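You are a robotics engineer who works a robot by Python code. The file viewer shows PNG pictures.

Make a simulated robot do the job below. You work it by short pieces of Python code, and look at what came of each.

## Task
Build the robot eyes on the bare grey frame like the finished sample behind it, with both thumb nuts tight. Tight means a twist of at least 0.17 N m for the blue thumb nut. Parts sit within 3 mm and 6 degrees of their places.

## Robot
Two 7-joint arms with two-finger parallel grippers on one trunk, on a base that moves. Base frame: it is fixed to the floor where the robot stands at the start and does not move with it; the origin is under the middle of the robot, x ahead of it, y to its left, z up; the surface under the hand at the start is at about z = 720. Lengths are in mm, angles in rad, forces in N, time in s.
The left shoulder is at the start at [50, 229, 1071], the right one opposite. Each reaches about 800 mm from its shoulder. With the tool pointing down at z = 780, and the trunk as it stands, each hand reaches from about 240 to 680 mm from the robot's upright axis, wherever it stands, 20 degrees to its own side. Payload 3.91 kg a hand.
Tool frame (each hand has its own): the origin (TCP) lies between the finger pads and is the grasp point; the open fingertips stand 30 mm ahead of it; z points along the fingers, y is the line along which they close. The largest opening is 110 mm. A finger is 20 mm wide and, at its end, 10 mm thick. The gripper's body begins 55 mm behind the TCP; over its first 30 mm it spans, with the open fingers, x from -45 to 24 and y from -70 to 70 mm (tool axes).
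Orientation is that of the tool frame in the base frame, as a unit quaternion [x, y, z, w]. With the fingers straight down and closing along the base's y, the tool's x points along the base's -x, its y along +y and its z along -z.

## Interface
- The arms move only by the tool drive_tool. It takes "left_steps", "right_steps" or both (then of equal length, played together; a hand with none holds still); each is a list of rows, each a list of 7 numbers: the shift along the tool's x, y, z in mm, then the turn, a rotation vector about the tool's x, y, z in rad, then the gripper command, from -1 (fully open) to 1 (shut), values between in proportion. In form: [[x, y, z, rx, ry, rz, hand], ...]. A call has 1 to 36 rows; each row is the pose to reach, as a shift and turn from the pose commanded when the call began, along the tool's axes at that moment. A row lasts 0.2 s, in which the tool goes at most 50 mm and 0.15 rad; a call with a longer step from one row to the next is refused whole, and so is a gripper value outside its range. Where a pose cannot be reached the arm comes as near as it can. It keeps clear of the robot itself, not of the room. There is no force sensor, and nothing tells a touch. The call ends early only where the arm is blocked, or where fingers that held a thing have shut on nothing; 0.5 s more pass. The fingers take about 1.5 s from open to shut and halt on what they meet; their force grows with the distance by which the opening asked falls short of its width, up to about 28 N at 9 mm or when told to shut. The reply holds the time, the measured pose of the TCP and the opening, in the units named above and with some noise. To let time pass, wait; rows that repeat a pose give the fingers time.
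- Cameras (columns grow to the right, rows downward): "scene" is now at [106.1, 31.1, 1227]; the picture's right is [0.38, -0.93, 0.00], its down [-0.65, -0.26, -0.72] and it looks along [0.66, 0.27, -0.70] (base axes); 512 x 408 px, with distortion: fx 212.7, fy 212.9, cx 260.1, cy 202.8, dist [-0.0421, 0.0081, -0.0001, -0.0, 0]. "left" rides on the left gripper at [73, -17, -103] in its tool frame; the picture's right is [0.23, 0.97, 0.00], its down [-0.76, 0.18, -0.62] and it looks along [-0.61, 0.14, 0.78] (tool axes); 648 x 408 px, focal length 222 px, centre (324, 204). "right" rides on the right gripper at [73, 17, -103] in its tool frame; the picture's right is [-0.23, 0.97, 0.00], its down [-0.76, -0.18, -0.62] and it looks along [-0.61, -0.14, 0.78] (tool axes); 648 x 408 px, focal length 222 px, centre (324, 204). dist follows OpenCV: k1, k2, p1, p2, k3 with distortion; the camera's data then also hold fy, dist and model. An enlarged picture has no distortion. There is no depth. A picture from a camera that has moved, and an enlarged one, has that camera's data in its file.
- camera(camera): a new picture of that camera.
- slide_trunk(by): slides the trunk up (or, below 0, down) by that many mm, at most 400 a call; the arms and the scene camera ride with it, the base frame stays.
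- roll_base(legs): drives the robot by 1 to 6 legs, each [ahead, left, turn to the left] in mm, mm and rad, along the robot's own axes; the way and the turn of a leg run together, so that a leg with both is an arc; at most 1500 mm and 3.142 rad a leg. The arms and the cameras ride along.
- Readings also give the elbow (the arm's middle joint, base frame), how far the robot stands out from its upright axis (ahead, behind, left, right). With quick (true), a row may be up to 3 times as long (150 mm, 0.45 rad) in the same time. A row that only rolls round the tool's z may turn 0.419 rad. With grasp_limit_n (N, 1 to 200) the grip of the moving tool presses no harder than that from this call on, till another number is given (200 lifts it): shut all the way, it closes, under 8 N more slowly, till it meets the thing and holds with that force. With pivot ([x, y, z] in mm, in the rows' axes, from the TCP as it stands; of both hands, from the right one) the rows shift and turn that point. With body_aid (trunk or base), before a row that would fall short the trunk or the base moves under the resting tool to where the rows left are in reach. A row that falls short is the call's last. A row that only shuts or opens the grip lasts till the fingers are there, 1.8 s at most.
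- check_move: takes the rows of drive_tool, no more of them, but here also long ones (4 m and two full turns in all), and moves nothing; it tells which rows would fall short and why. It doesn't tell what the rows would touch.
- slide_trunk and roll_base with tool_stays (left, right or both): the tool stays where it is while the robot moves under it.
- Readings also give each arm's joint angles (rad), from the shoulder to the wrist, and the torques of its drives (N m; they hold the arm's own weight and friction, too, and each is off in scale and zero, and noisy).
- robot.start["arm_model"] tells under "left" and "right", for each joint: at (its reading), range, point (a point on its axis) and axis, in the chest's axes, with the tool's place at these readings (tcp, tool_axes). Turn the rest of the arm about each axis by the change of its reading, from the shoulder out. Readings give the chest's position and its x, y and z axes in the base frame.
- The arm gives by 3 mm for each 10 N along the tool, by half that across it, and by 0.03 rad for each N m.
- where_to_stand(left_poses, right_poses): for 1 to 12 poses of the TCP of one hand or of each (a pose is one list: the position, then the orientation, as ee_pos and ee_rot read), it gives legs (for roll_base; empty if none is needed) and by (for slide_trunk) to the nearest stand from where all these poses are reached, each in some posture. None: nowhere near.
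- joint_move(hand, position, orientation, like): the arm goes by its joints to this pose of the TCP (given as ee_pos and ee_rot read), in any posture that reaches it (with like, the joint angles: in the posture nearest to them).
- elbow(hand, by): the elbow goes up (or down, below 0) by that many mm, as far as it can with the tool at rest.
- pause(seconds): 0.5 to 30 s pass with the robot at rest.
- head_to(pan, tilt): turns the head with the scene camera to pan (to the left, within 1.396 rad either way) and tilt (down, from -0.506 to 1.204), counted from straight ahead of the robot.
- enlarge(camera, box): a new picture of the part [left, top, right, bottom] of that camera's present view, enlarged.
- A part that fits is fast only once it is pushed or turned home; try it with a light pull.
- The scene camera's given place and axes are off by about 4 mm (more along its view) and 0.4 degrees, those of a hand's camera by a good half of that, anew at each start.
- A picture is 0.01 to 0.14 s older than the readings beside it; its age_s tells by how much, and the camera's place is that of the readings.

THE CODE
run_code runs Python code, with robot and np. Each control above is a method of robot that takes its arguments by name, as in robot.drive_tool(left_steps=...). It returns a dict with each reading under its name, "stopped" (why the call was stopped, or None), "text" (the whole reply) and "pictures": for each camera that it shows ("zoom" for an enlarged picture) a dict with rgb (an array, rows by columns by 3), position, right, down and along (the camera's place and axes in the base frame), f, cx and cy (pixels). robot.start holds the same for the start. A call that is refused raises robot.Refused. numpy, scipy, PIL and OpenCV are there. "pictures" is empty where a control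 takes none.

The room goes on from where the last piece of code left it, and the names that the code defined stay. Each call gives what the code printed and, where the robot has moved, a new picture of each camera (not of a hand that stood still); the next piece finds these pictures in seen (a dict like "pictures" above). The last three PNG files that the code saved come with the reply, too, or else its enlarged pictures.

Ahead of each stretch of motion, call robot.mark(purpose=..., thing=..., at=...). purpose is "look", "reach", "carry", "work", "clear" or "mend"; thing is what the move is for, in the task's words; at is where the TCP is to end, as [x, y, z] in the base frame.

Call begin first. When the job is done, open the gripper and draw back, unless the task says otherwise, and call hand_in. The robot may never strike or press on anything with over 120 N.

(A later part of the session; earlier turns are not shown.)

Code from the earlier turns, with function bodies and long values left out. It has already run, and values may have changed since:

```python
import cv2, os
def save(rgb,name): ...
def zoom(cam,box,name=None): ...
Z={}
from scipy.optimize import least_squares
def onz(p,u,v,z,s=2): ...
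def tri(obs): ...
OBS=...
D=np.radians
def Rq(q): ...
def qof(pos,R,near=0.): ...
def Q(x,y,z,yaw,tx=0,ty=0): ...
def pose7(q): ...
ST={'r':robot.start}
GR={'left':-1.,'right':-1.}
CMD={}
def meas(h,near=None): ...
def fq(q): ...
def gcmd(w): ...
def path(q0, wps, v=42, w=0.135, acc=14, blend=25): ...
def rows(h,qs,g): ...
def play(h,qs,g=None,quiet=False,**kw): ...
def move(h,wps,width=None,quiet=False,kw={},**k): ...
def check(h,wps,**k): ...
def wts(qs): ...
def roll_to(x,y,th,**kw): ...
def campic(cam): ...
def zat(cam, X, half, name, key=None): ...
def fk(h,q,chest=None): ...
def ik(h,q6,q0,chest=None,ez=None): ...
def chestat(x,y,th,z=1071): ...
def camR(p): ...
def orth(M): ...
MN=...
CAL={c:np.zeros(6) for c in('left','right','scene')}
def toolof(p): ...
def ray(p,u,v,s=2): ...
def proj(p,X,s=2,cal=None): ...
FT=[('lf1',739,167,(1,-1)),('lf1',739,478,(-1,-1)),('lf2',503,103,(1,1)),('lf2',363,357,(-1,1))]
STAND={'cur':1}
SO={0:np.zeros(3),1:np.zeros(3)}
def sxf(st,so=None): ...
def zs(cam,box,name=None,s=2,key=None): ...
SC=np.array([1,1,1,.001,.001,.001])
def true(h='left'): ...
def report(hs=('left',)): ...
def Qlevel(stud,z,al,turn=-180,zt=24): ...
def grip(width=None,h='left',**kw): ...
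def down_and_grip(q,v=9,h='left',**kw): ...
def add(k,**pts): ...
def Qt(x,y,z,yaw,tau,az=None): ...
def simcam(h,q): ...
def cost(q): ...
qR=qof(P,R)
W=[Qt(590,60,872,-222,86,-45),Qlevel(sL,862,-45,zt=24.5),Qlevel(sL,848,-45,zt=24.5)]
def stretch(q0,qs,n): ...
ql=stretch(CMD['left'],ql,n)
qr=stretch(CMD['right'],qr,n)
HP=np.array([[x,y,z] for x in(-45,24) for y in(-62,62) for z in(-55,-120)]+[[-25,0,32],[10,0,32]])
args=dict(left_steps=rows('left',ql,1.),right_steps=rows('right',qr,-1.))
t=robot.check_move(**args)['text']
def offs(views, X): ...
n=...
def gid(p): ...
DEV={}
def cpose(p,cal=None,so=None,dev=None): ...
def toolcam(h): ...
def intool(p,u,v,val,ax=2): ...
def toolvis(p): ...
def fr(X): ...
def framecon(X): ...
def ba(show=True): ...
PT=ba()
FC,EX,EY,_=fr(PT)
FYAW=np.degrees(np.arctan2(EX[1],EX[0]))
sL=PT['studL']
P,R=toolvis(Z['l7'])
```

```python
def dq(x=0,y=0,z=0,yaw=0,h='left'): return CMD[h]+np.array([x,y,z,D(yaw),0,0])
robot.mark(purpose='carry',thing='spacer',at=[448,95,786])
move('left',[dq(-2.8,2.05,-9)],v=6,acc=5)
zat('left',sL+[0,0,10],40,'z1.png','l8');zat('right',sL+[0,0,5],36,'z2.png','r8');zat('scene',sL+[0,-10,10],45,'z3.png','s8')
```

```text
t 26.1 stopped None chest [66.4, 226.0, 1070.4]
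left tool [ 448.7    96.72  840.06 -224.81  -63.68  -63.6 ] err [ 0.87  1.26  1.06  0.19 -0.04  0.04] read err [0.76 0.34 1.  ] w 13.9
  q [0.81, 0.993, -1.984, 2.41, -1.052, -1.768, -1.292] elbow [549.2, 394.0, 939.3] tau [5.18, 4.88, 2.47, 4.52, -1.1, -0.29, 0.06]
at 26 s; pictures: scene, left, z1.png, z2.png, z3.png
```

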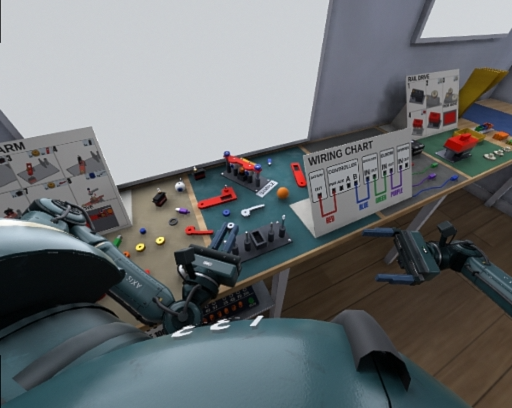

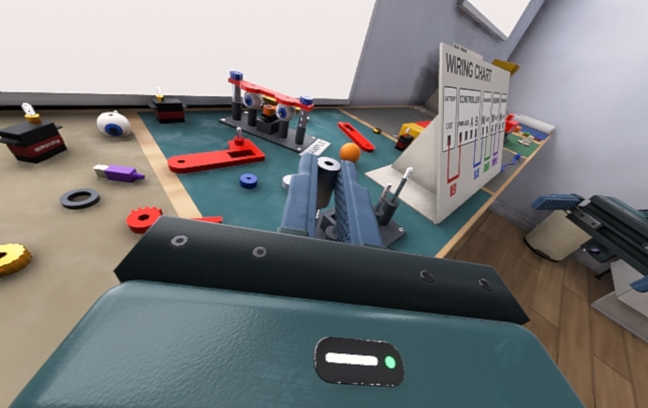

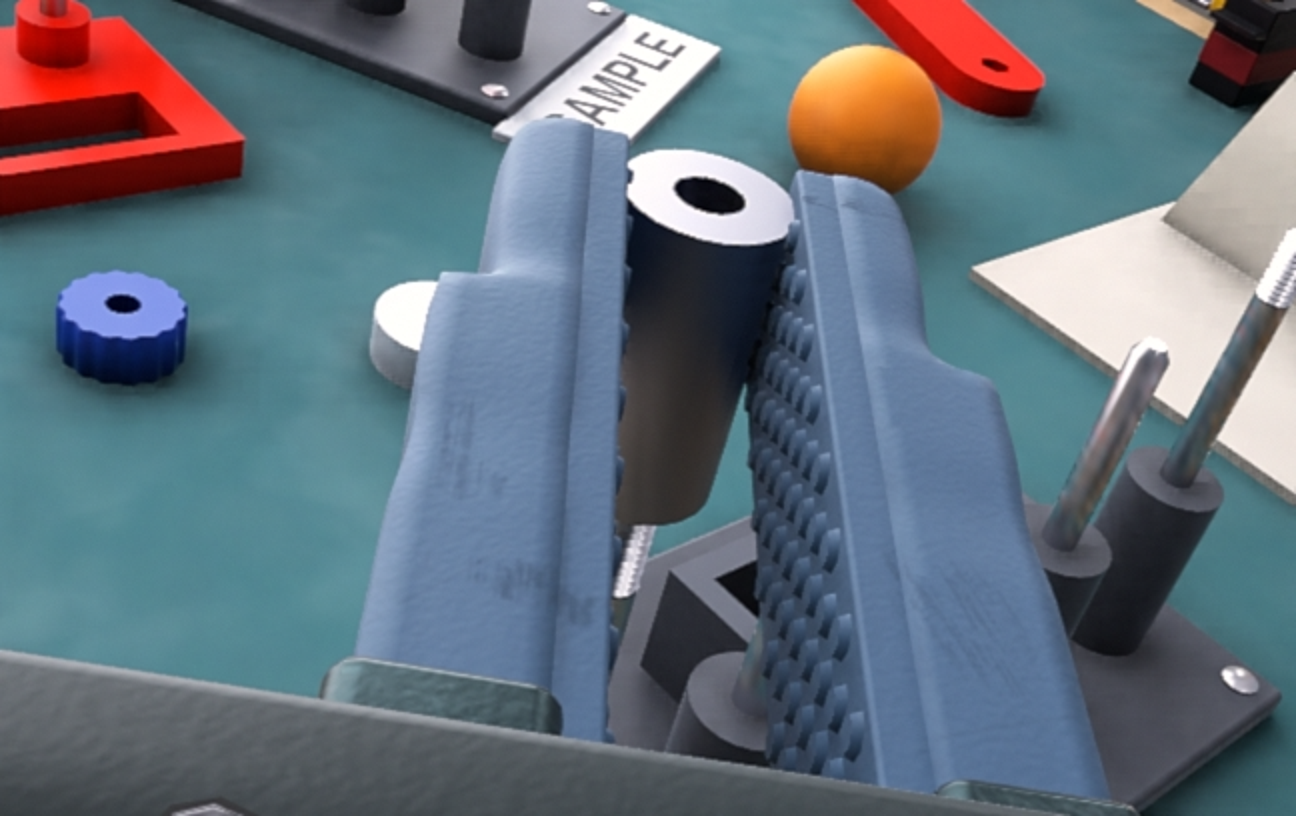

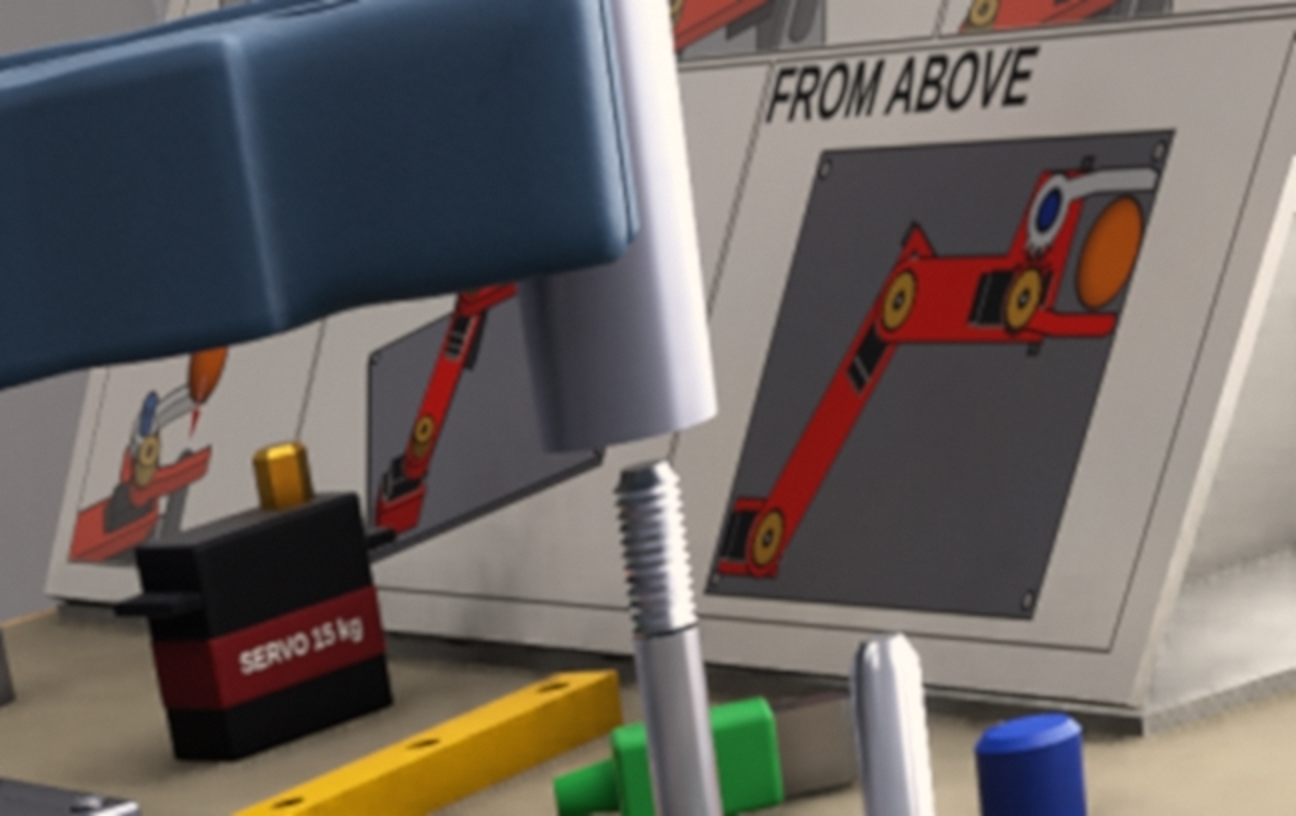

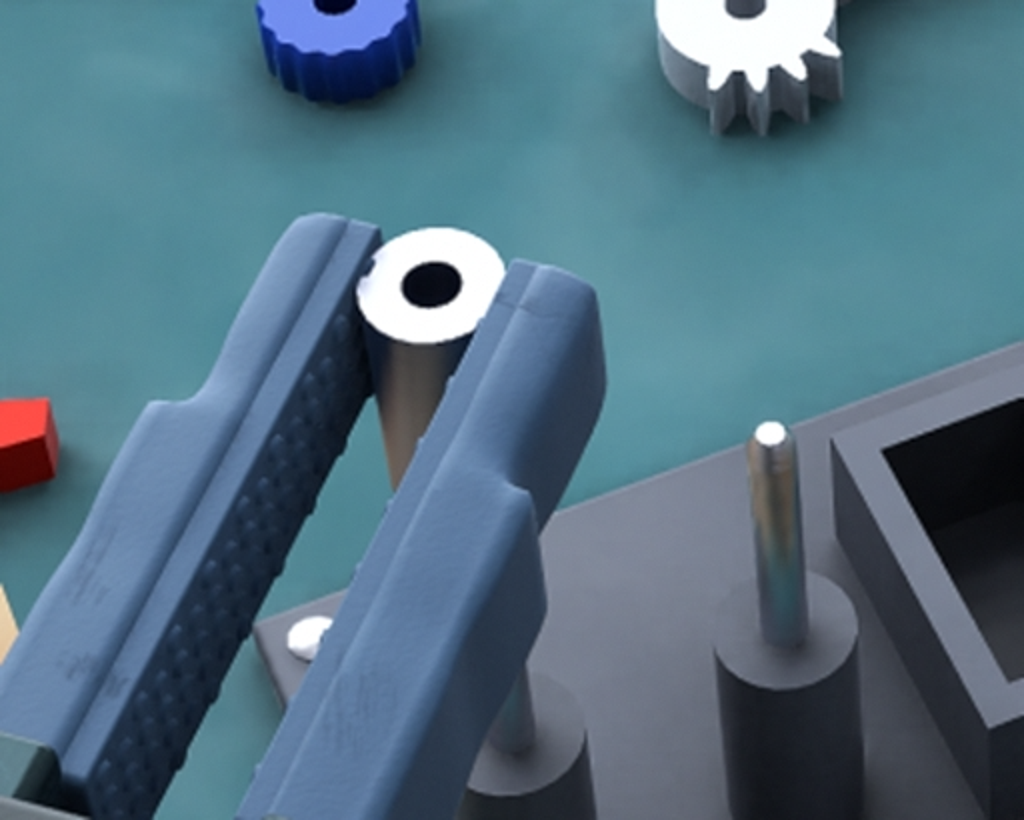

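```python
def reg(obs,show=True):
    # obs: {key:{name:(u,v)}} all from one camera at one time
    p0=Z[list(obs)[0]]; sg=np.array([.7]*6 if p0['cam']=='scene' else [1.]*3+[1.2]*3)
    def f(x):
        o,R=cpose(p0,dev=x*SC); r=list(x/sg)
        for k,pts in obs.items():
            p=Z[k]
            for n,(u,v) in pts.items():
                d=(PT[n]-o)@R; s=np.hypot(0.6/p['f'],(0.3 if 'scr' in n else 0.1)/d[2]); r+=[(d[0]/d[2]-(u/2-p['cx'])/p['f'])/s,(d[1]/d[2]-(v/2-p['cy'])/p['f'])/s]
        return np.array(r)
    s=least_squares(f,np.zeros(6)); DEV[gid(p0)]=s.x*SC
    if show: print('reg',list(obs),s.x,'res',np.round(s.fun[6:],1))
reg({'l8':dict(pinR=(1153,346),scrNR=(1240,680),nutR=(122.5,303),S_scr1=(495,91))})
reg({'s8':dict(pinL=(770,433),pkFL=(882,450))})
reg({'r8':dict(studL=(644,466),pinL=(882,637))})
P,R=toolvis(Z['l8']); print(fq(qof(P,R,-4)),'top-stud',P+R@[7.11,0.07,26.22]-sL,R[:,0]*1000)
o8=offs([('r8',(632,432),(644,466)),('s8',(431,285),proj(Z['s8'],sL)),('l8',(709,195),proj(Z['l8'],sL))],sL)
```

```text
reg ['l8'] [-0.78 -0.48 -0.26  0.16 -0.44 -0.03] res [ 1.   0.1 -1.6  0.1  0.2  0.2 -0.2 -0.5]
reg ['s8'] [-0.03  0.21 -0.11  0.16  0.06  0.09] res [ 0.2 -0.1 -0.3  0.2]
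reg ['r8'] [ 0.25 -0.37 -0.53 -0.14  0.17 -0.32] res [ 0.1 -0.4  0.   0.4]
[ 447.95   96.25  839.81 -224.84  -63.69  -63.61] top-stud [-0.11  1.45 35.09] [  2.33   2.58 999.99]
r8 az 56.8 off(left+) 0.66 z part 814.52 z target 811.80
s8 az -16.5 off(left+) 1.47 z part 845.85 z target 811.84
l8 az -54.0 off(left+) 0.88 z part 846.41 z target 811.84
offset [0.11 1.44] res [ 0.04 -0.06  0.06]
at 26 s; pictures: none, as the robot has not moved
```

```python
move('left',[dq(0,-1.2,-1),dq(0,-1.2,-11)],v=[2,4],acc=3,blend=0.5)
zat('left',sL+[0,0,0],45,'z1.png','l9');zat('right',sL+[0,0,5],45,'z2.png','r9');zat('scene',sL+[0,-10,10],50,'z3.png','s9')
```

```text
t 27.4 stopped None chest [66.5, 226.0, 1070.4]
left tool [ 447.48   94.26  828.91 -224.94  -63.85  -63.91] err [-0.36 -0.01  0.91  0.06 -0.21 -0.27] read err [1.86 0.24 1.6 ] w 13.9
  q [0.791, 0.974, -1.983, 2.372, -1.061, -1.77, -1.274] elbow [546.9, 392.3, 931.6] tau [4.47, 3.21, 2.05, 4.67, -0.94, -0.04, 0.15]
at 27 s; pictures: scene, left, z1.png, z2.png, z3.png
```

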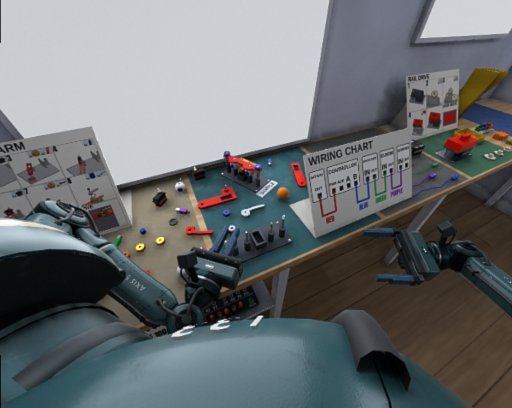

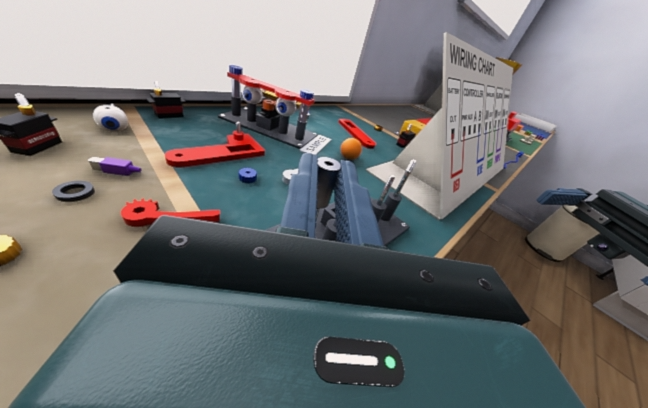

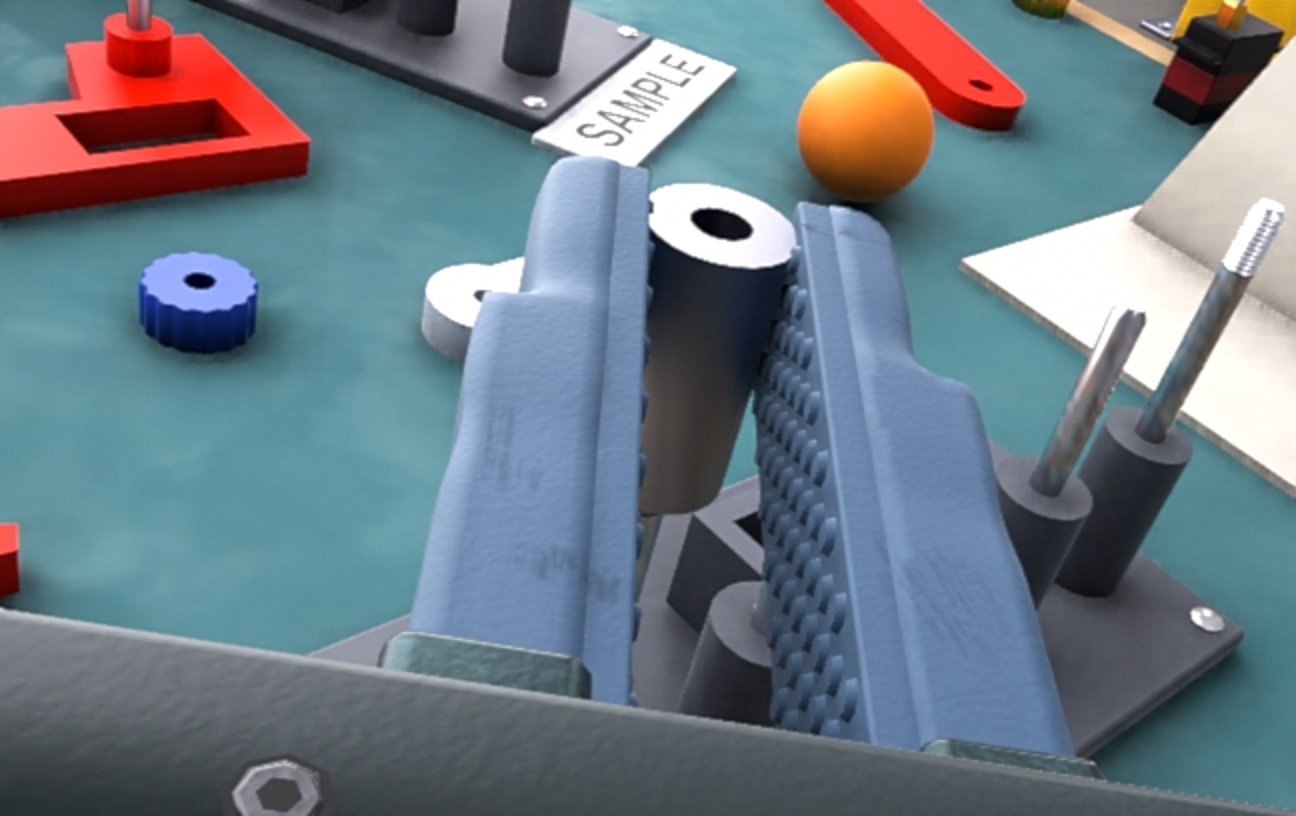

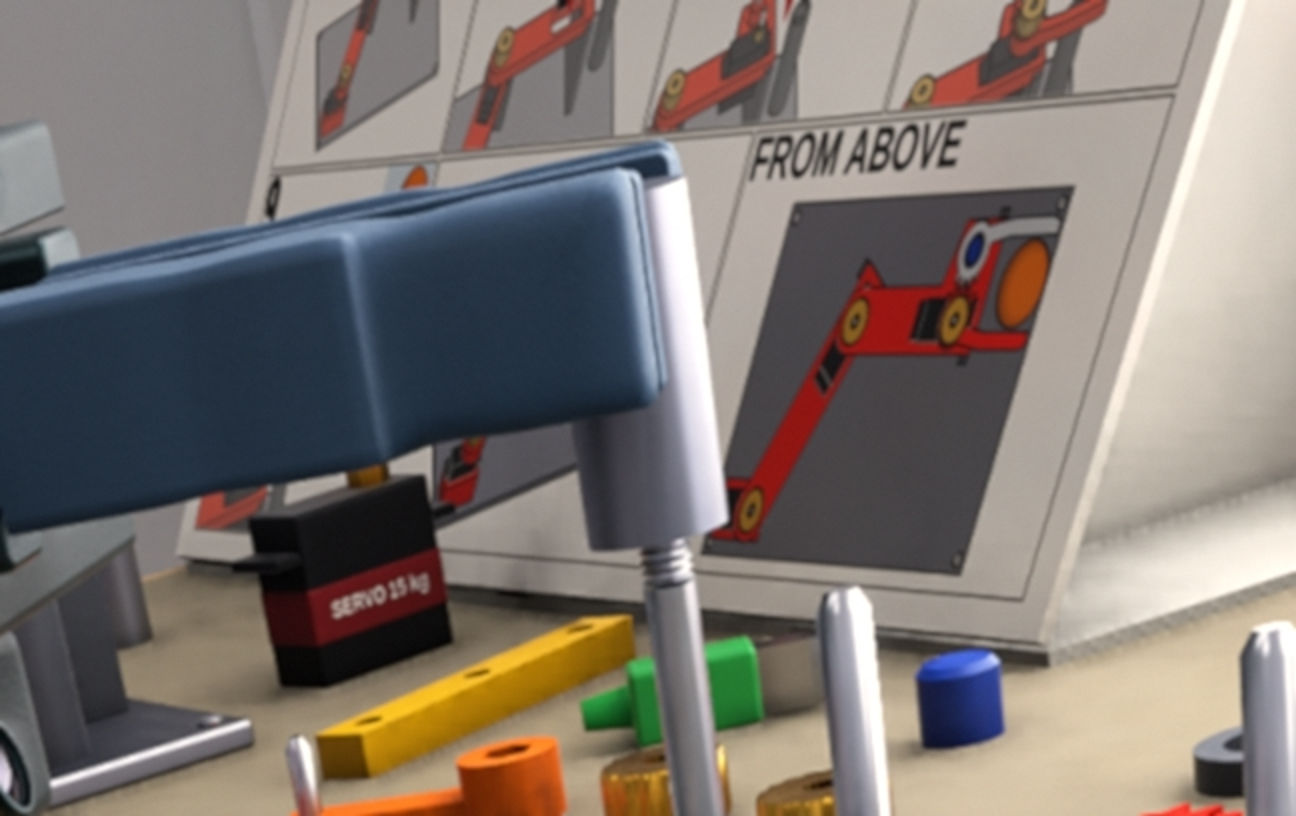

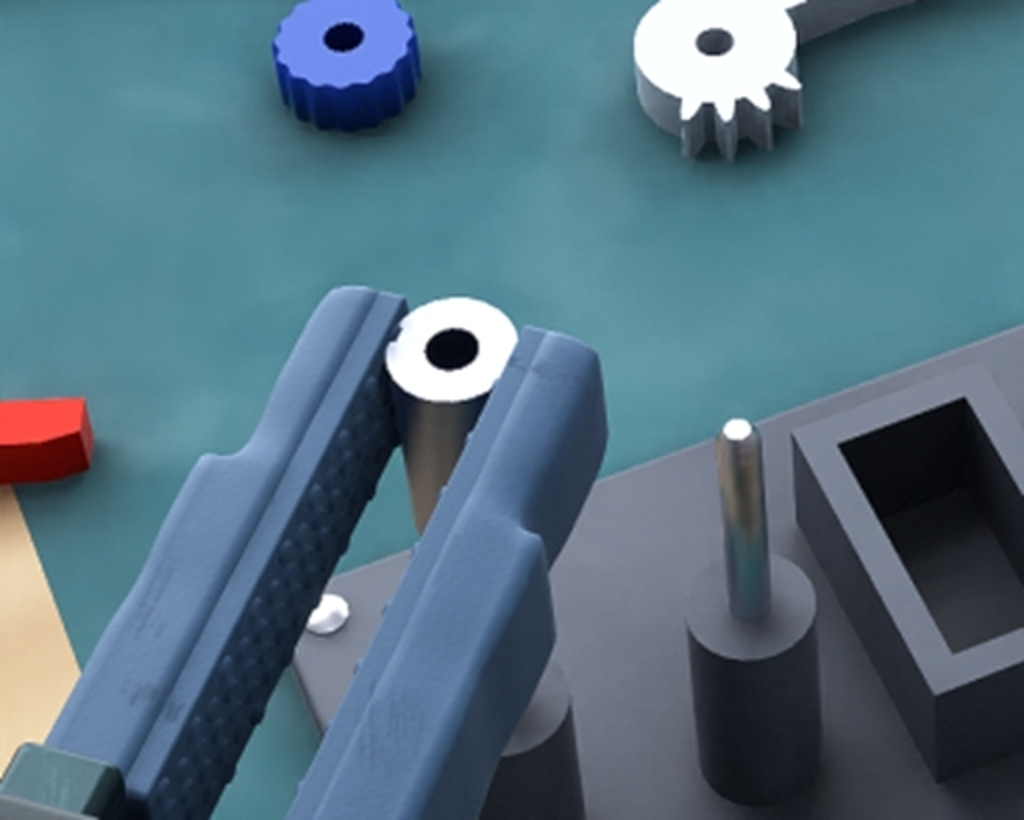

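```python
def zon(k,uv,X):
    o,d=ray(Z[k],*uv); return o[2]+d[2]/np.hypot(*d[:2])*np.linalg.norm((X-o)[:2])
print('post tops',zon('r7_frame',(394,454),sL),zon('r7_frame',(891,569),PT['studR']),zon('r7_frame',(738,533),PT['pinR']),zon('r7_frame',(494,476),PT['pinL']),'spacer bottom',zon('r9',(659,534),sL))
check('left',[dq(0,0,-43.5)],v=7,acc=4)
move('left',[dq(0.1,0,-43.5)],v=7,acc=4)
zat('left',sL+[0,0,-20],45,'z1.png','l10');zat('right',sL+[-20,20,-35],75,'z2.png','r10')
```

```text
post tops 760.7967949878 760.8434171625843 760.9481224863555 760.9750583626505 spacer bottom 804.5785486234436
8 rows: every row is in reach
t 29.2 stopped None chest [66.6, 226.0, 1070.8]
left tool [ 448.29   94.4   785.85 -224.77  -63.59  -63.94] err [ 0.36  0.14  1.35  0.23  0.05 -0.3 ] read err [1.86 0.64 1.1 ] w 13.9
  q [0.684, 0.929, -1.941, 2.224, -1.105, -1.738, -1.196] elbow [532.2, 391.2, 912.6] tau [3.8, 2.23, 1.31, 5.18, -0.9, 0.38, 0.06]
at 29 s; pictures: scene, left, z1.png, z2.png
```

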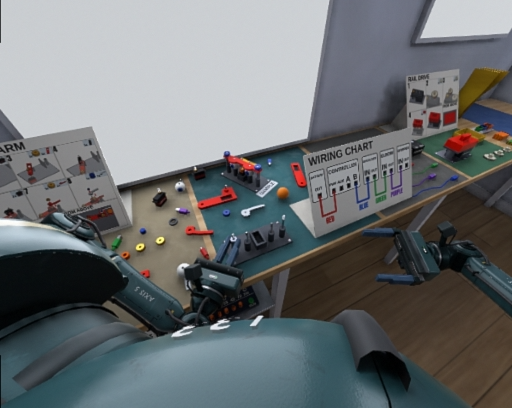

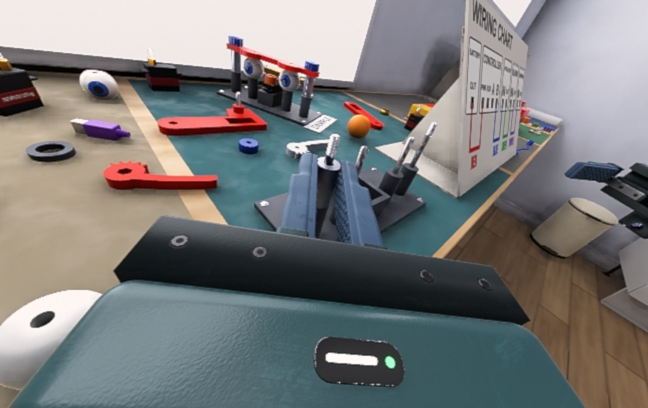

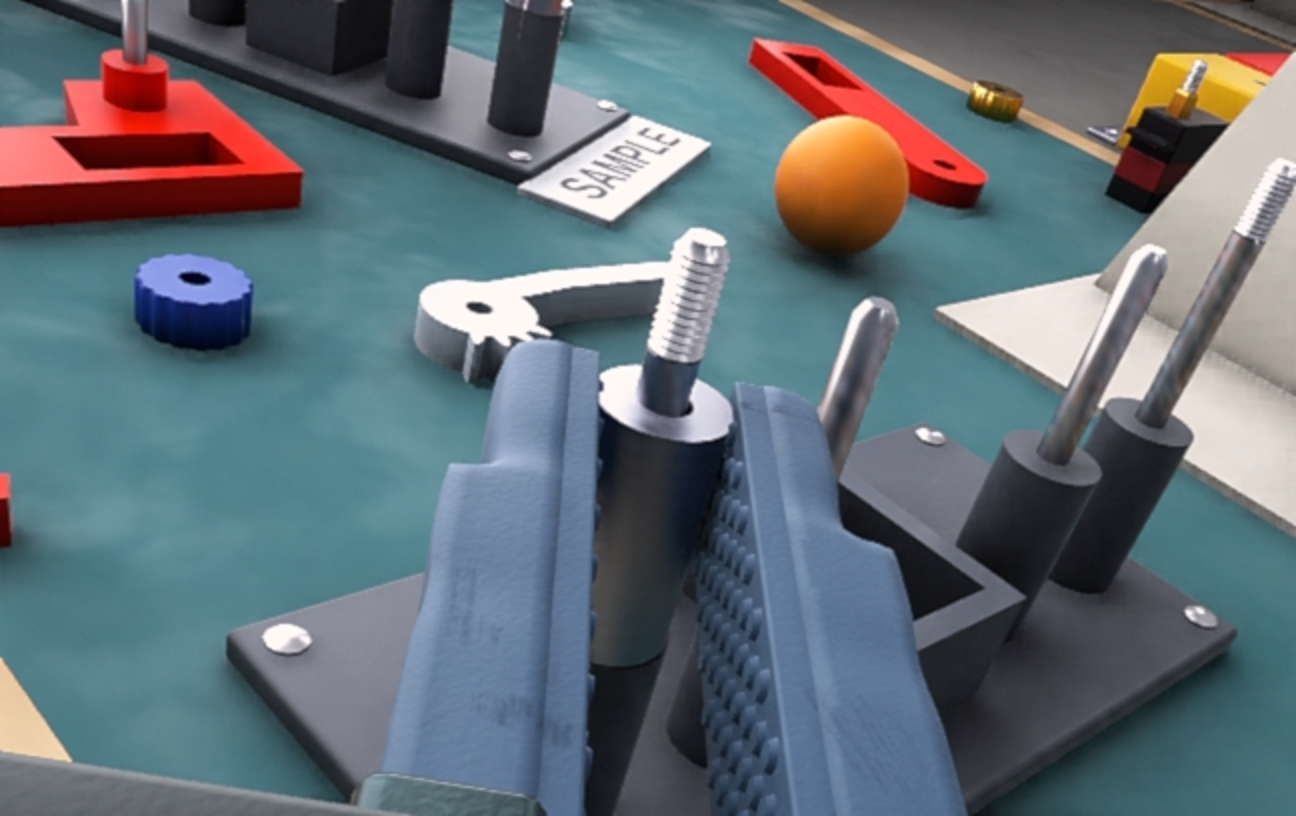

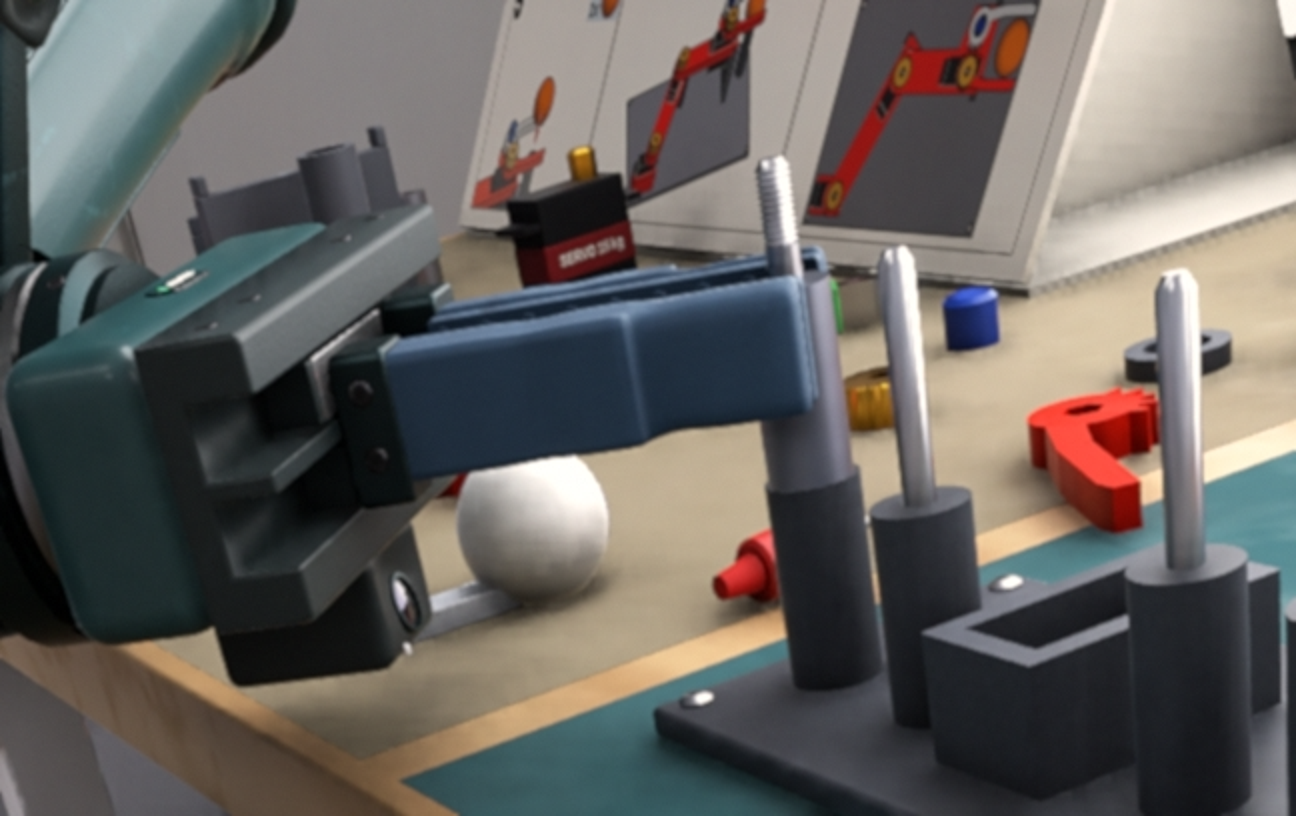

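```python
add('l10',studL=(707,238),pinL=(877,304),pinR=(1153,251),studR=(1286,165),scrFL=(287,638),scrFR=(931,436),scrNR=(1202,616),nutR=(195,277.5),wgear=(479,308),S_scr1=(520,155),S_scr2=(608,105),pkNR=(988,591),pkoNR=(1026,597))
add('r10',studL=(772,158),pinL=(895,249),pinR=(1176,272),scrNL=(698,699),scrFL=(1006,582),pkNL=(971,629),pkNR=(1032,647),pkoNL=(922,632),pkoNR=(1032,666))
add('l8',pinR=(1153,346),scrNR=(1240,680),nutR=(122.5,303),S_scr1=(495,91),S_scr2=(599,8))
PT=ba(False); FC,EX,EY,_=fr(PT); FYAW=np.degrees(np.arctan2(EX[1],EX[0])); print('frame',FC,FYAW)
b,_=tri([('s_poster',770,783),('r7',969,631)]); print('poster corner',b,_)
# poster's right edge: planes from two views
def nrm(k,a,b_): return np.cross(ray(Z[k],*a)[1],ray(Z[k],*b_)[1])
e=np.cross(nrm('s_poster',(770,783),(896,154)),nrm('r7',(969,631),(1146,0))); e/=e[2]; print('edge dir',e)
o,d=ray(Z['r7'],1146,0); X=o+d*((b-o)@EY)/(d@EY); print('edge if square to bench',X,(X-b)/(X-b)[2])
o,d=ray(Z['s_poster'],896,154); X=o+d*((b-o)@EY)/(d@EY); print('top',X,(X-b)/(X-b)[2])
zs('right',[150,0,380,150],'z1.png',key='r10b')
zs('scene',[170,235,270,330],'z2.png',key='s10b')
```

```text
left [-1.88 -0.88 -1.2  -1.64  2.03  2.39]
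right [ 0.6   1.09 -0.68  1.49 -2.25  0.63]
scene [-2.24  0.69 -6.18 -1.96  0.24  0.87]
ft [ 9.64 55.57 29.87] stands [-0.19 -0.04  0.06 -0.08  0.37 -0.15] rms 0.553247423644102
frame [462.58   4.53 812.  ] -3.3367171585061683
poster corner [713.56 320.77 721.19] [0.54 0.54]
edge dir [ 0.52 -0.04  1.  ]
edge if square to bench [773.07 317.3  833.6 ] [ 0.53 -0.03  1.  ]
top [860.62 312.19 984.39] [ 0.56 -0.03  1.  ]
at 29 s; pictures: z1.png, z2.png
```

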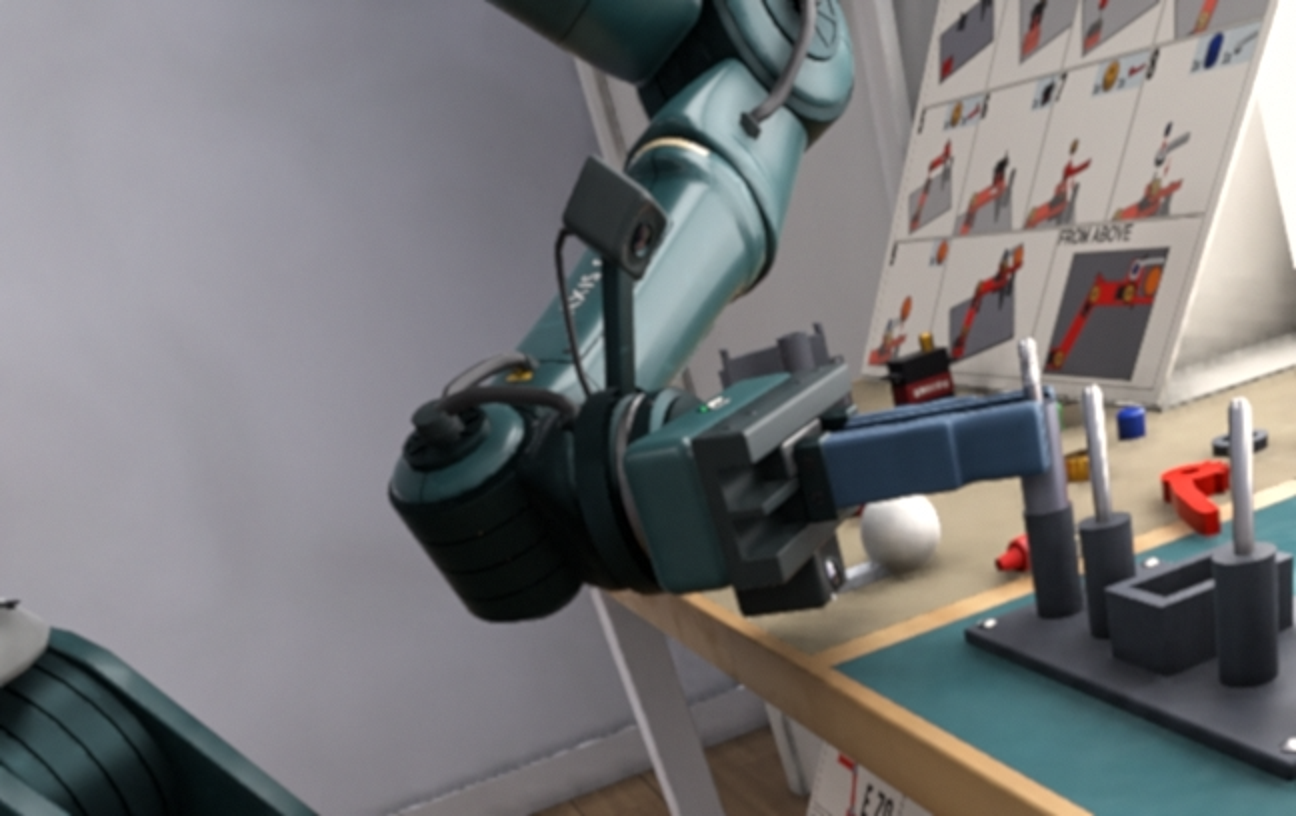

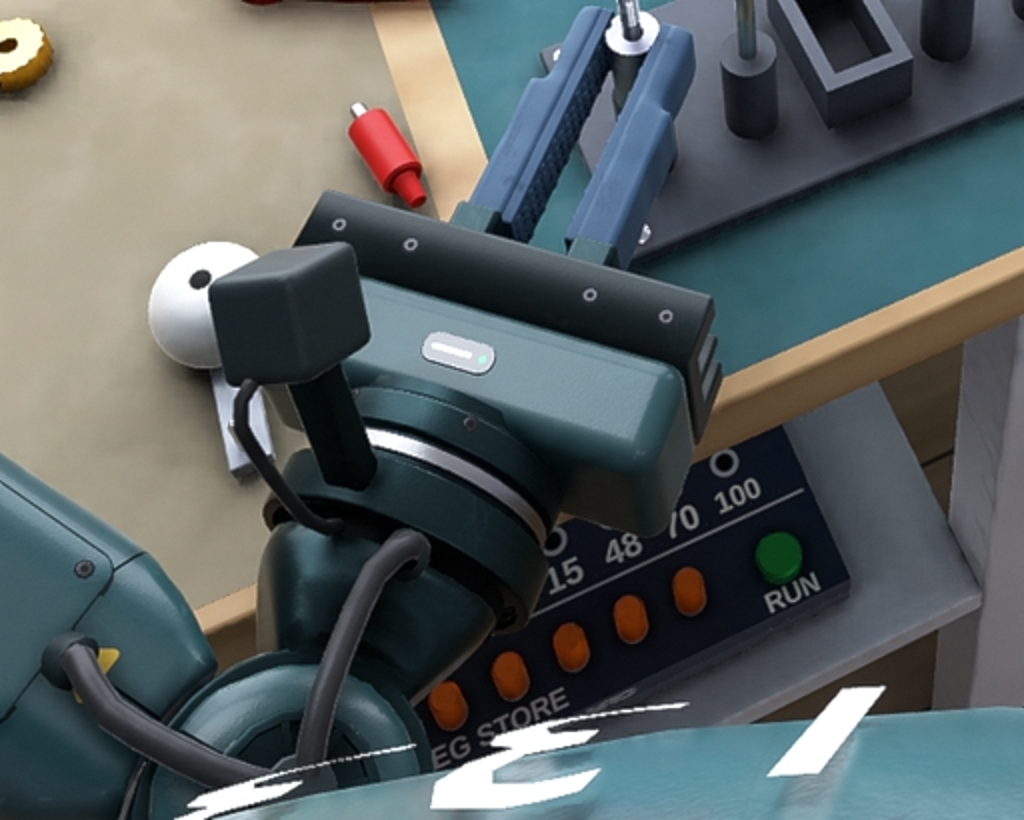

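```python
t_,M_=MN['left']
HP=np.array([[x,y,z] for x in(-24,24) for y in(-64,-32,0,32,64) for z in(-55,-110)]+[[-45,y,z] for y in(-18,18) for z in(-55,-100)]+[t_+M_@[a,b,c] for a in(-15,15) for b in(-15,15) for c in(0,-40)]+[[45*np.cos(a),45*np.sin(a),z] for a in np.arange(0,6.28,.785) for z in(-140,-220)])
def handpts(q,w=36):
    f=np.array([[x,s*y,z] for x in(-10,10) for s in(-1,1) for y,z in((w/2,30),(w/2+10,30),(w/2+14,5))]); R=Rq(q); return q[:3]+HP@R.T,q[:3]+f@R.T
def drect(X,o,a,b):
    d=X-o; s=np.clip(d@a/(a@a),0,1); t=np.clip(d@b/(b@b),0,1); return np.linalg.norm(d-s[:,None]*a-t[:,None]*b,axis=1).min()
def dcyl(X,c,r,top):
    return np.hypot(np.maximum(0,np.linalg.norm(X[:,:2]-np.asarray(c)[:2],axis=1)-r),np.maximum(0,X[:,2]-top)).min()
def clear(qs,w=36):
    qs=stretch(qs[0],qs[1:],len(qs)*4) if len(qs)>1 else qs
    X=np.vstack([np.vstack(handpts(q,w)) for q in qs]); up=EX*0.54+[0,0,1]
    print('clear: poster %.0f chart %.0f studs %.0f jig %.0f sample %.0f minz %.0f'%(drect(X,np.array([713.6,321,721]),EY*425,up*265),drect(X,np.array([409,-153,720]),-EY*520,up*213),min(dcyl(X,PT[n],4,PT[n][2]) for n in('studL','studR','pinL','pinR')),min(dcyl(X,c,15,786) for c in[(583,510),(618,542),(590,544),(560,546),(535,548),(600,650),(570,635)]),min(dcyl(X,PT[n],25,813) for n in('S_nutN','S_nutF','S_pinN','S_pinF')),X[:,2].min()))
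def go(wps,width=None,w=36,pre=None,**k):
    qs=path(CMD['left'],wps,**k); clear(qs,w); assert len(qs)<=36,len(qs)
    g=np.full(len(qs),GR['left'])
    if width is not None: g[(pre or 0):]=gcmd(width)
    t=robot.check_move(left_steps=rows('left',qs,g))['text']; print(len(qs),t); assert 'short' not in t
    return play('left',qs,g)
c=CMD['left']
W=[dq(0,0,60),Qt(540,130,868,-220,72,-45),Q(640,400,875,-180),Q(676.6,533.4,860,-173.5),Q(676.6,533.4,812,-173.5)]
kk=dict(v=[18,32,40,30,14],blend=30,acc=10)
qs=path(c,W,**kk); clear(qs); t=robot.check_move(left_steps=rows('left',qs,0))['text']; print(len(qs),t)
if 'short' not in t:
    robot.mark(purpose='clear',thing='spacer',at=[448,94,845]); grip(36)
    robot.mark(purpose='reach',thing='servo',at=[677,533,773]); go(W,**kk)
    zat('left',[677,533,750],40,'z1.png','l11'); zat('right',[677,533,760],60,'z2.png','r11'); zat('right',[470,2,775],70,'z3.png','r11_frame')
```

```text
clear: poster 50 chart 208 studs 14 jig 32 sample 236 minz 747
27 left hand would fall short: row 6, 7, 8, 9, 10, 11, 12, 13, 14, 15, 16, 17, 18, 19, 20, 21, 22, 23, 24, 25, 26, 27 (row 6: joint 4 at its end (1 is at the shoulder); short by 20.0 mm and 0.07 rad; another posture of the arm reaches the last pose; with body_aid the robot looks for a place from which the rows are in reach)
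at 29 s; pictures: scene
```

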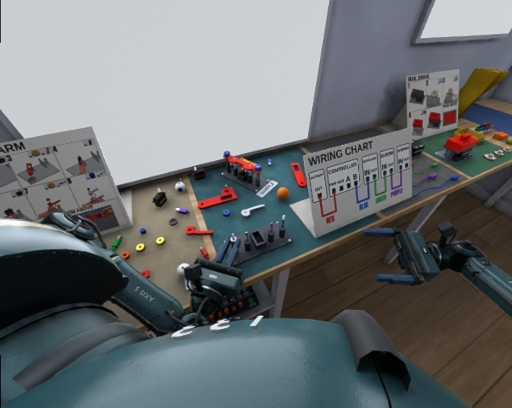

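```python
W=[dq(0,0,52),Qt(590,125,850,-222,78,-45),Q(660,420,870,-182),Q(676.6,533.4,860,-173.5),Q(676.6,533.4,812,-173.5)]
kk=dict(v=[18,36,40,30,14],blend=25,acc=10)
qs=path(c,W,**kk); clear(qs); t=robot.check_move(left_steps=rows('left',qs,0))['text']; print(len(qs),t)
if 'short' not in t:
    robot.mark(purpose='clear',thing='spacer',at=[448,94,837]); grip(36)
    robot.mark(purpose='reach',thing='servo',at=[677,533,773]); go(W,**kk)
    zat('left',[677,533,750],40,'z1.png','l11'); zat('right',[677,533,760],60,'z2.png','r11'); zat('right',[470,2,775],70,'z3.png','r11_frame')
```

```text
clear: poster 50 chart 208 studs 12 jig 32 sample 206 minz 748
27 every row is in reach
t 30.0 stopped None chest [66.4, 226.0, 1070.7]
left tool [ 447.22   94.75  785.38 -224.78  -63.68  -63.86] err [-0.71  0.49  0.88  0.22 -0.04 -0.22] read err [-0.34  0.54  1.7 ] w 35.9
  q [0.681, 0.927, -1.941, 2.22, -1.107, -1.74, -1.196] elbow [536.5, 391.3, 908.7] tau [5.61, 4.56, 2.6, 4.77, -0.99, -0.37, 0.14]
clear: poster 50 chart 208 studs 12 jig 32 sample 206 minz 748
27 every row is in reach
t 36.2 stopped None chest [66.4, 226.0, 1070.5]
left tool [ 677.66  534.05  812.2  -173.35   -0.04    0.06] err [ 1.06  0.65  0.2   0.15 -0.04  0.06] read err [1.6 0.5 0.4] w 35.9
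  q [-0.288, 2.225, -1.192, 1.583, -0.03, 0.616, -0.323] elbow [508.3, 453.0, 1237.5] tau [3.62, 14.89, -0.29, -2.19, 0.01, -0.13, 0.15]
at 36 s; pictures: scene, left, z1.png, z2.png, z3.png
```

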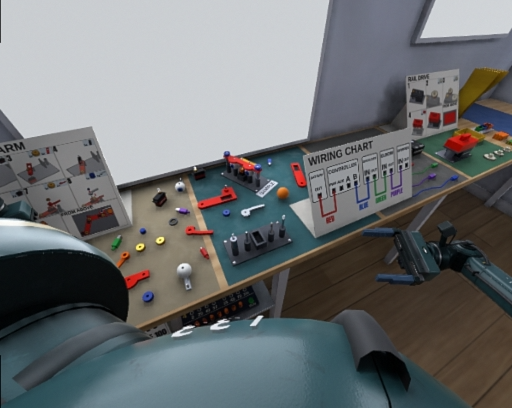

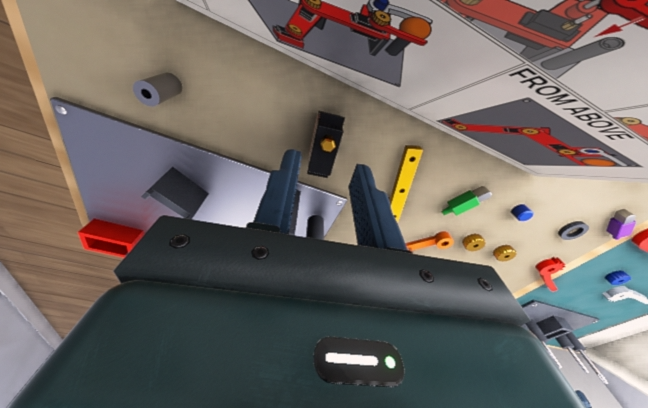

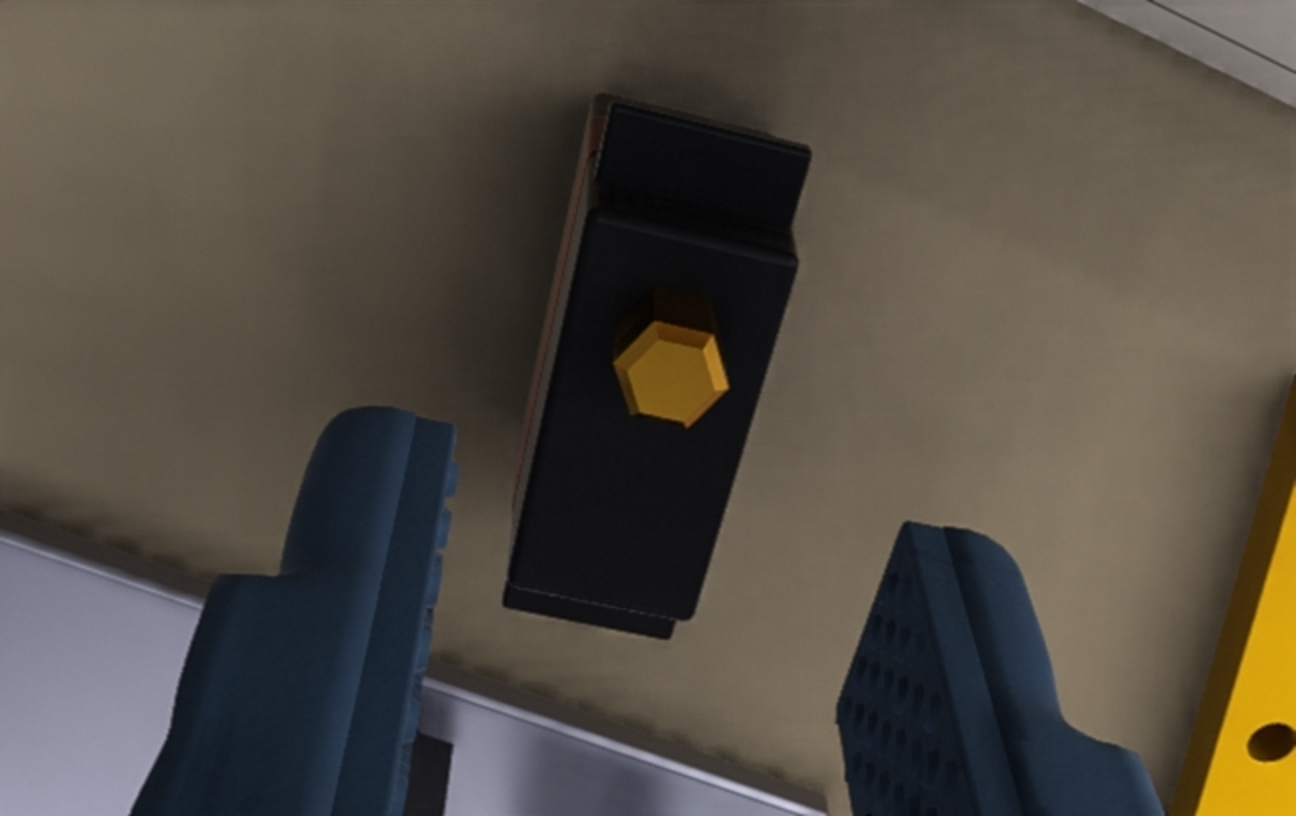

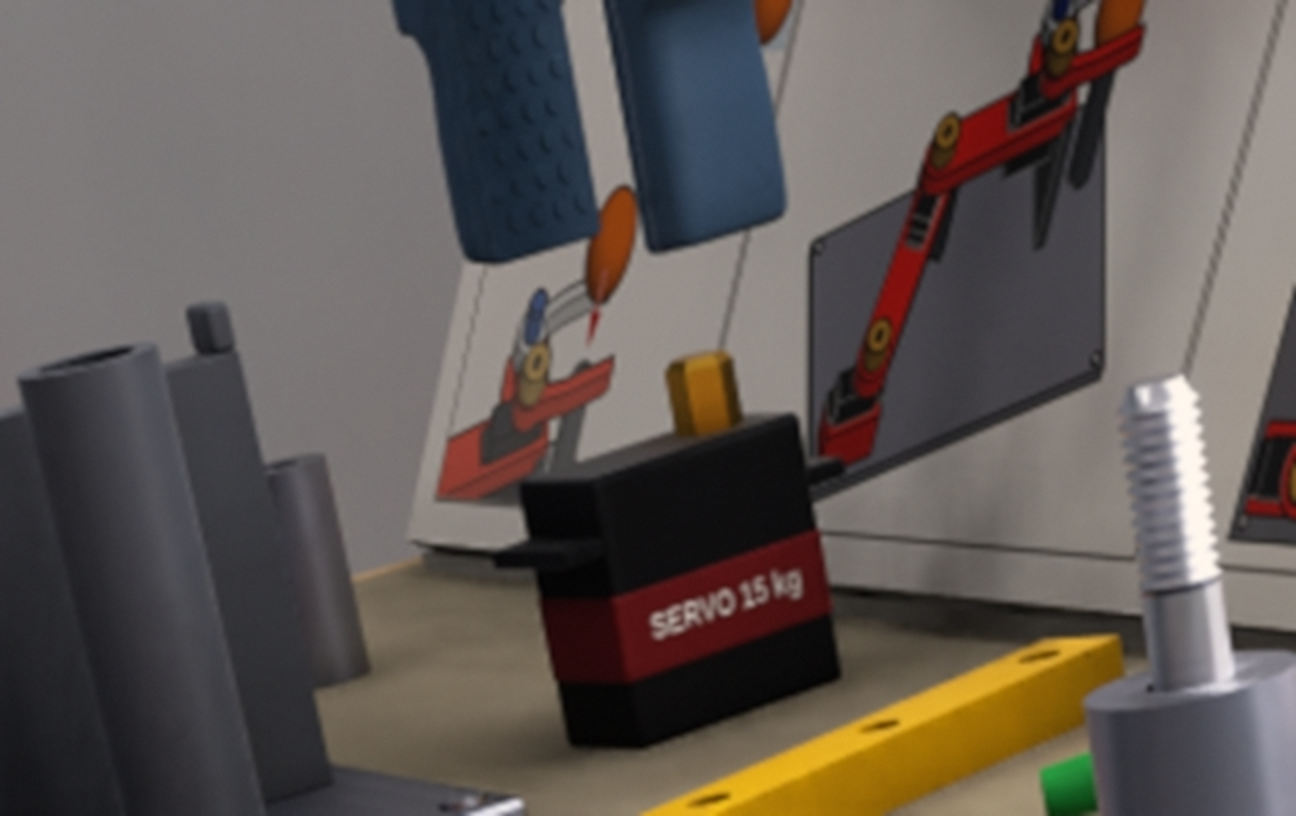

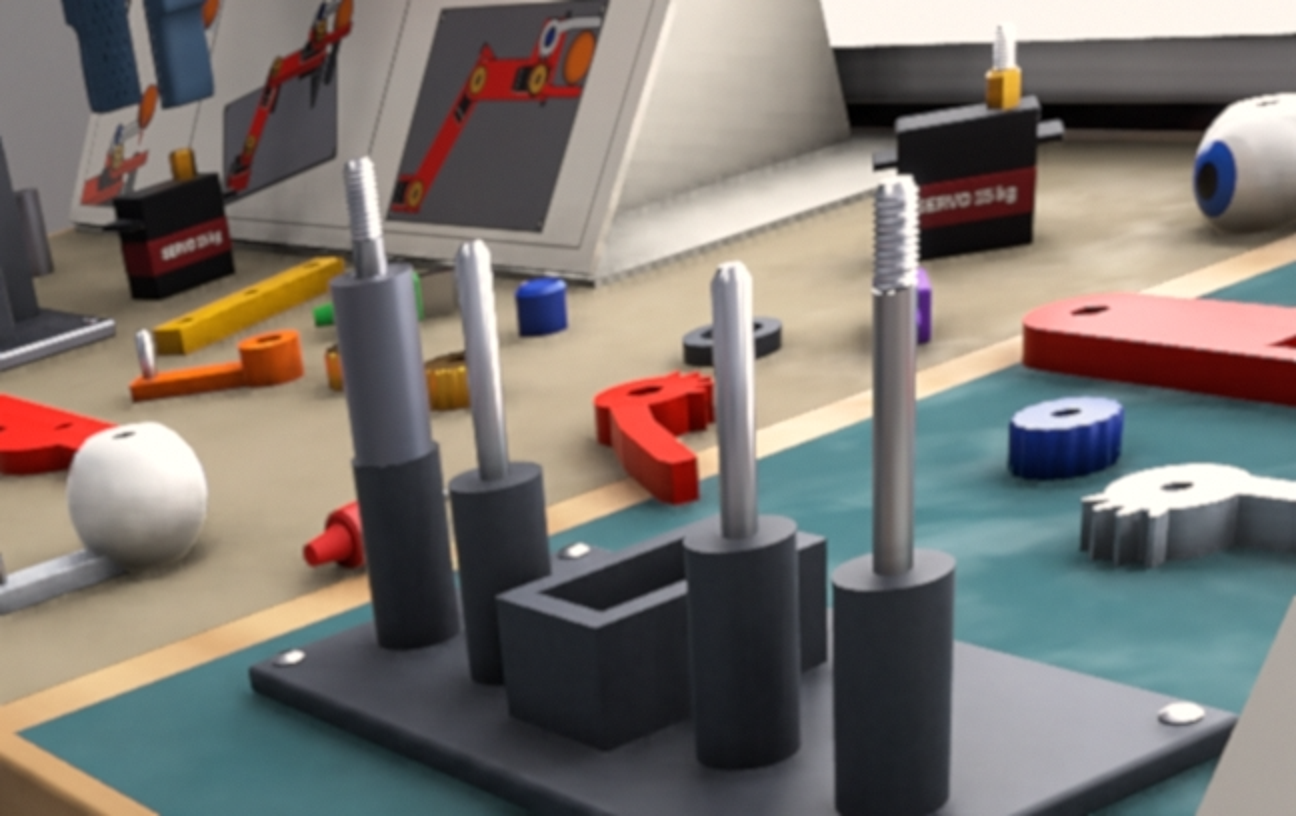

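```python
p=Z['l11']; P,R=toolvis(p)
print('hex',intool(p,672,378,P[2]-764.3),onz(p,672,378,764.3))
for z in (754,755):
    A=np.array([onz(p,*q,z) for q in [(592,211),(798,260),(695,620),(507,583)]]); c=A.mean(0); a=(A[0]+A[1]-A[2]-A[3])/2
    print(c,np.linalg.norm(A-np.roll(A,1,0),axis=1),np.degrees(np.arctan2(a[1],a[0])))
print('bottom corner',onz(p,594,91,719.5),A[0])
X=np.array([658,521,0]); print('heights',zon('r11',(597,483),X),zon('r11',(642,746),X),'hex',zon('r11',(700,355),PT['servoHex']),zon('r11',(709,429),PT['servoHex']))
PK=np.mean([PT[n] for n in('pkNL','pkNR','pkFL','pkFR')],0); print('pocket',PK,np.linalg.norm(PT['pkNL']-PT['pkNR']),np.linalg.norm(PT['pkFL']-PT['pkFR']),np.linalg.norm(PT['pkNL']-PT['pkFL']))
for yaw in (FYAW-360,FYAW):
    check('left',[Q(676.6,533.4,865,-173.5),Q(PK[0]+25,PK[1]+15,880,yaw),Q(PK[0],PK[1],850,yaw),Q(PK[0],PK[1],779,yaw)],v=[25,42,30,30],w=.145)
zs('left',[100,50,220,130],'z1.png',key='l11_sp'); zs('left',[370,130,560,270],'z2.png',key='l11_b')
```

```text
hex [ 9.58 -0.81 47.9 ] [687.04 535.93 764.3 ]
[676.77 534.67 754.  ] [39.39 19.26 39.21 19.97] 6.431380878297774
[677.22 534.84 755.  ] [39.14 19.14 38.97 19.85] 6.431380878297675
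bottom corner [695.57 546.97 719.5 ] [695.58 546.54 755.  ]
heights 755.1659506424812 720.637605570694 hex 765.1656009617982 755.6850724248136
pocket [472.58   3.94 746.98] 20.270647180730656 20.437842785354214 40.25569432989925
30 rows: left hand would fall short: row 25, 26, 27, 28, 29, 30 (row 25: joint 2, 7 at its end (1 is at the shoulder); short by 8.0 mm and 1.85 rad; another posture of the arm reaches the last pose; with body_aid the robot looks for a place from which the rows are in reach)
28 rows: left hand would fall short: row 16, 17, 18, 19, 20, 21, 22, 23, 24, 25, 26, 27, 28 (row 16: joint 2, 7 at its end (1 is at the shoulder); short by 16.0 mm and 0.087 rad; another posture of the arm reaches the last pose; with body_aid the robot looks for a place from which the rows are in reach)
at 36 s; pictures: scene, z1.png, z2.png
```

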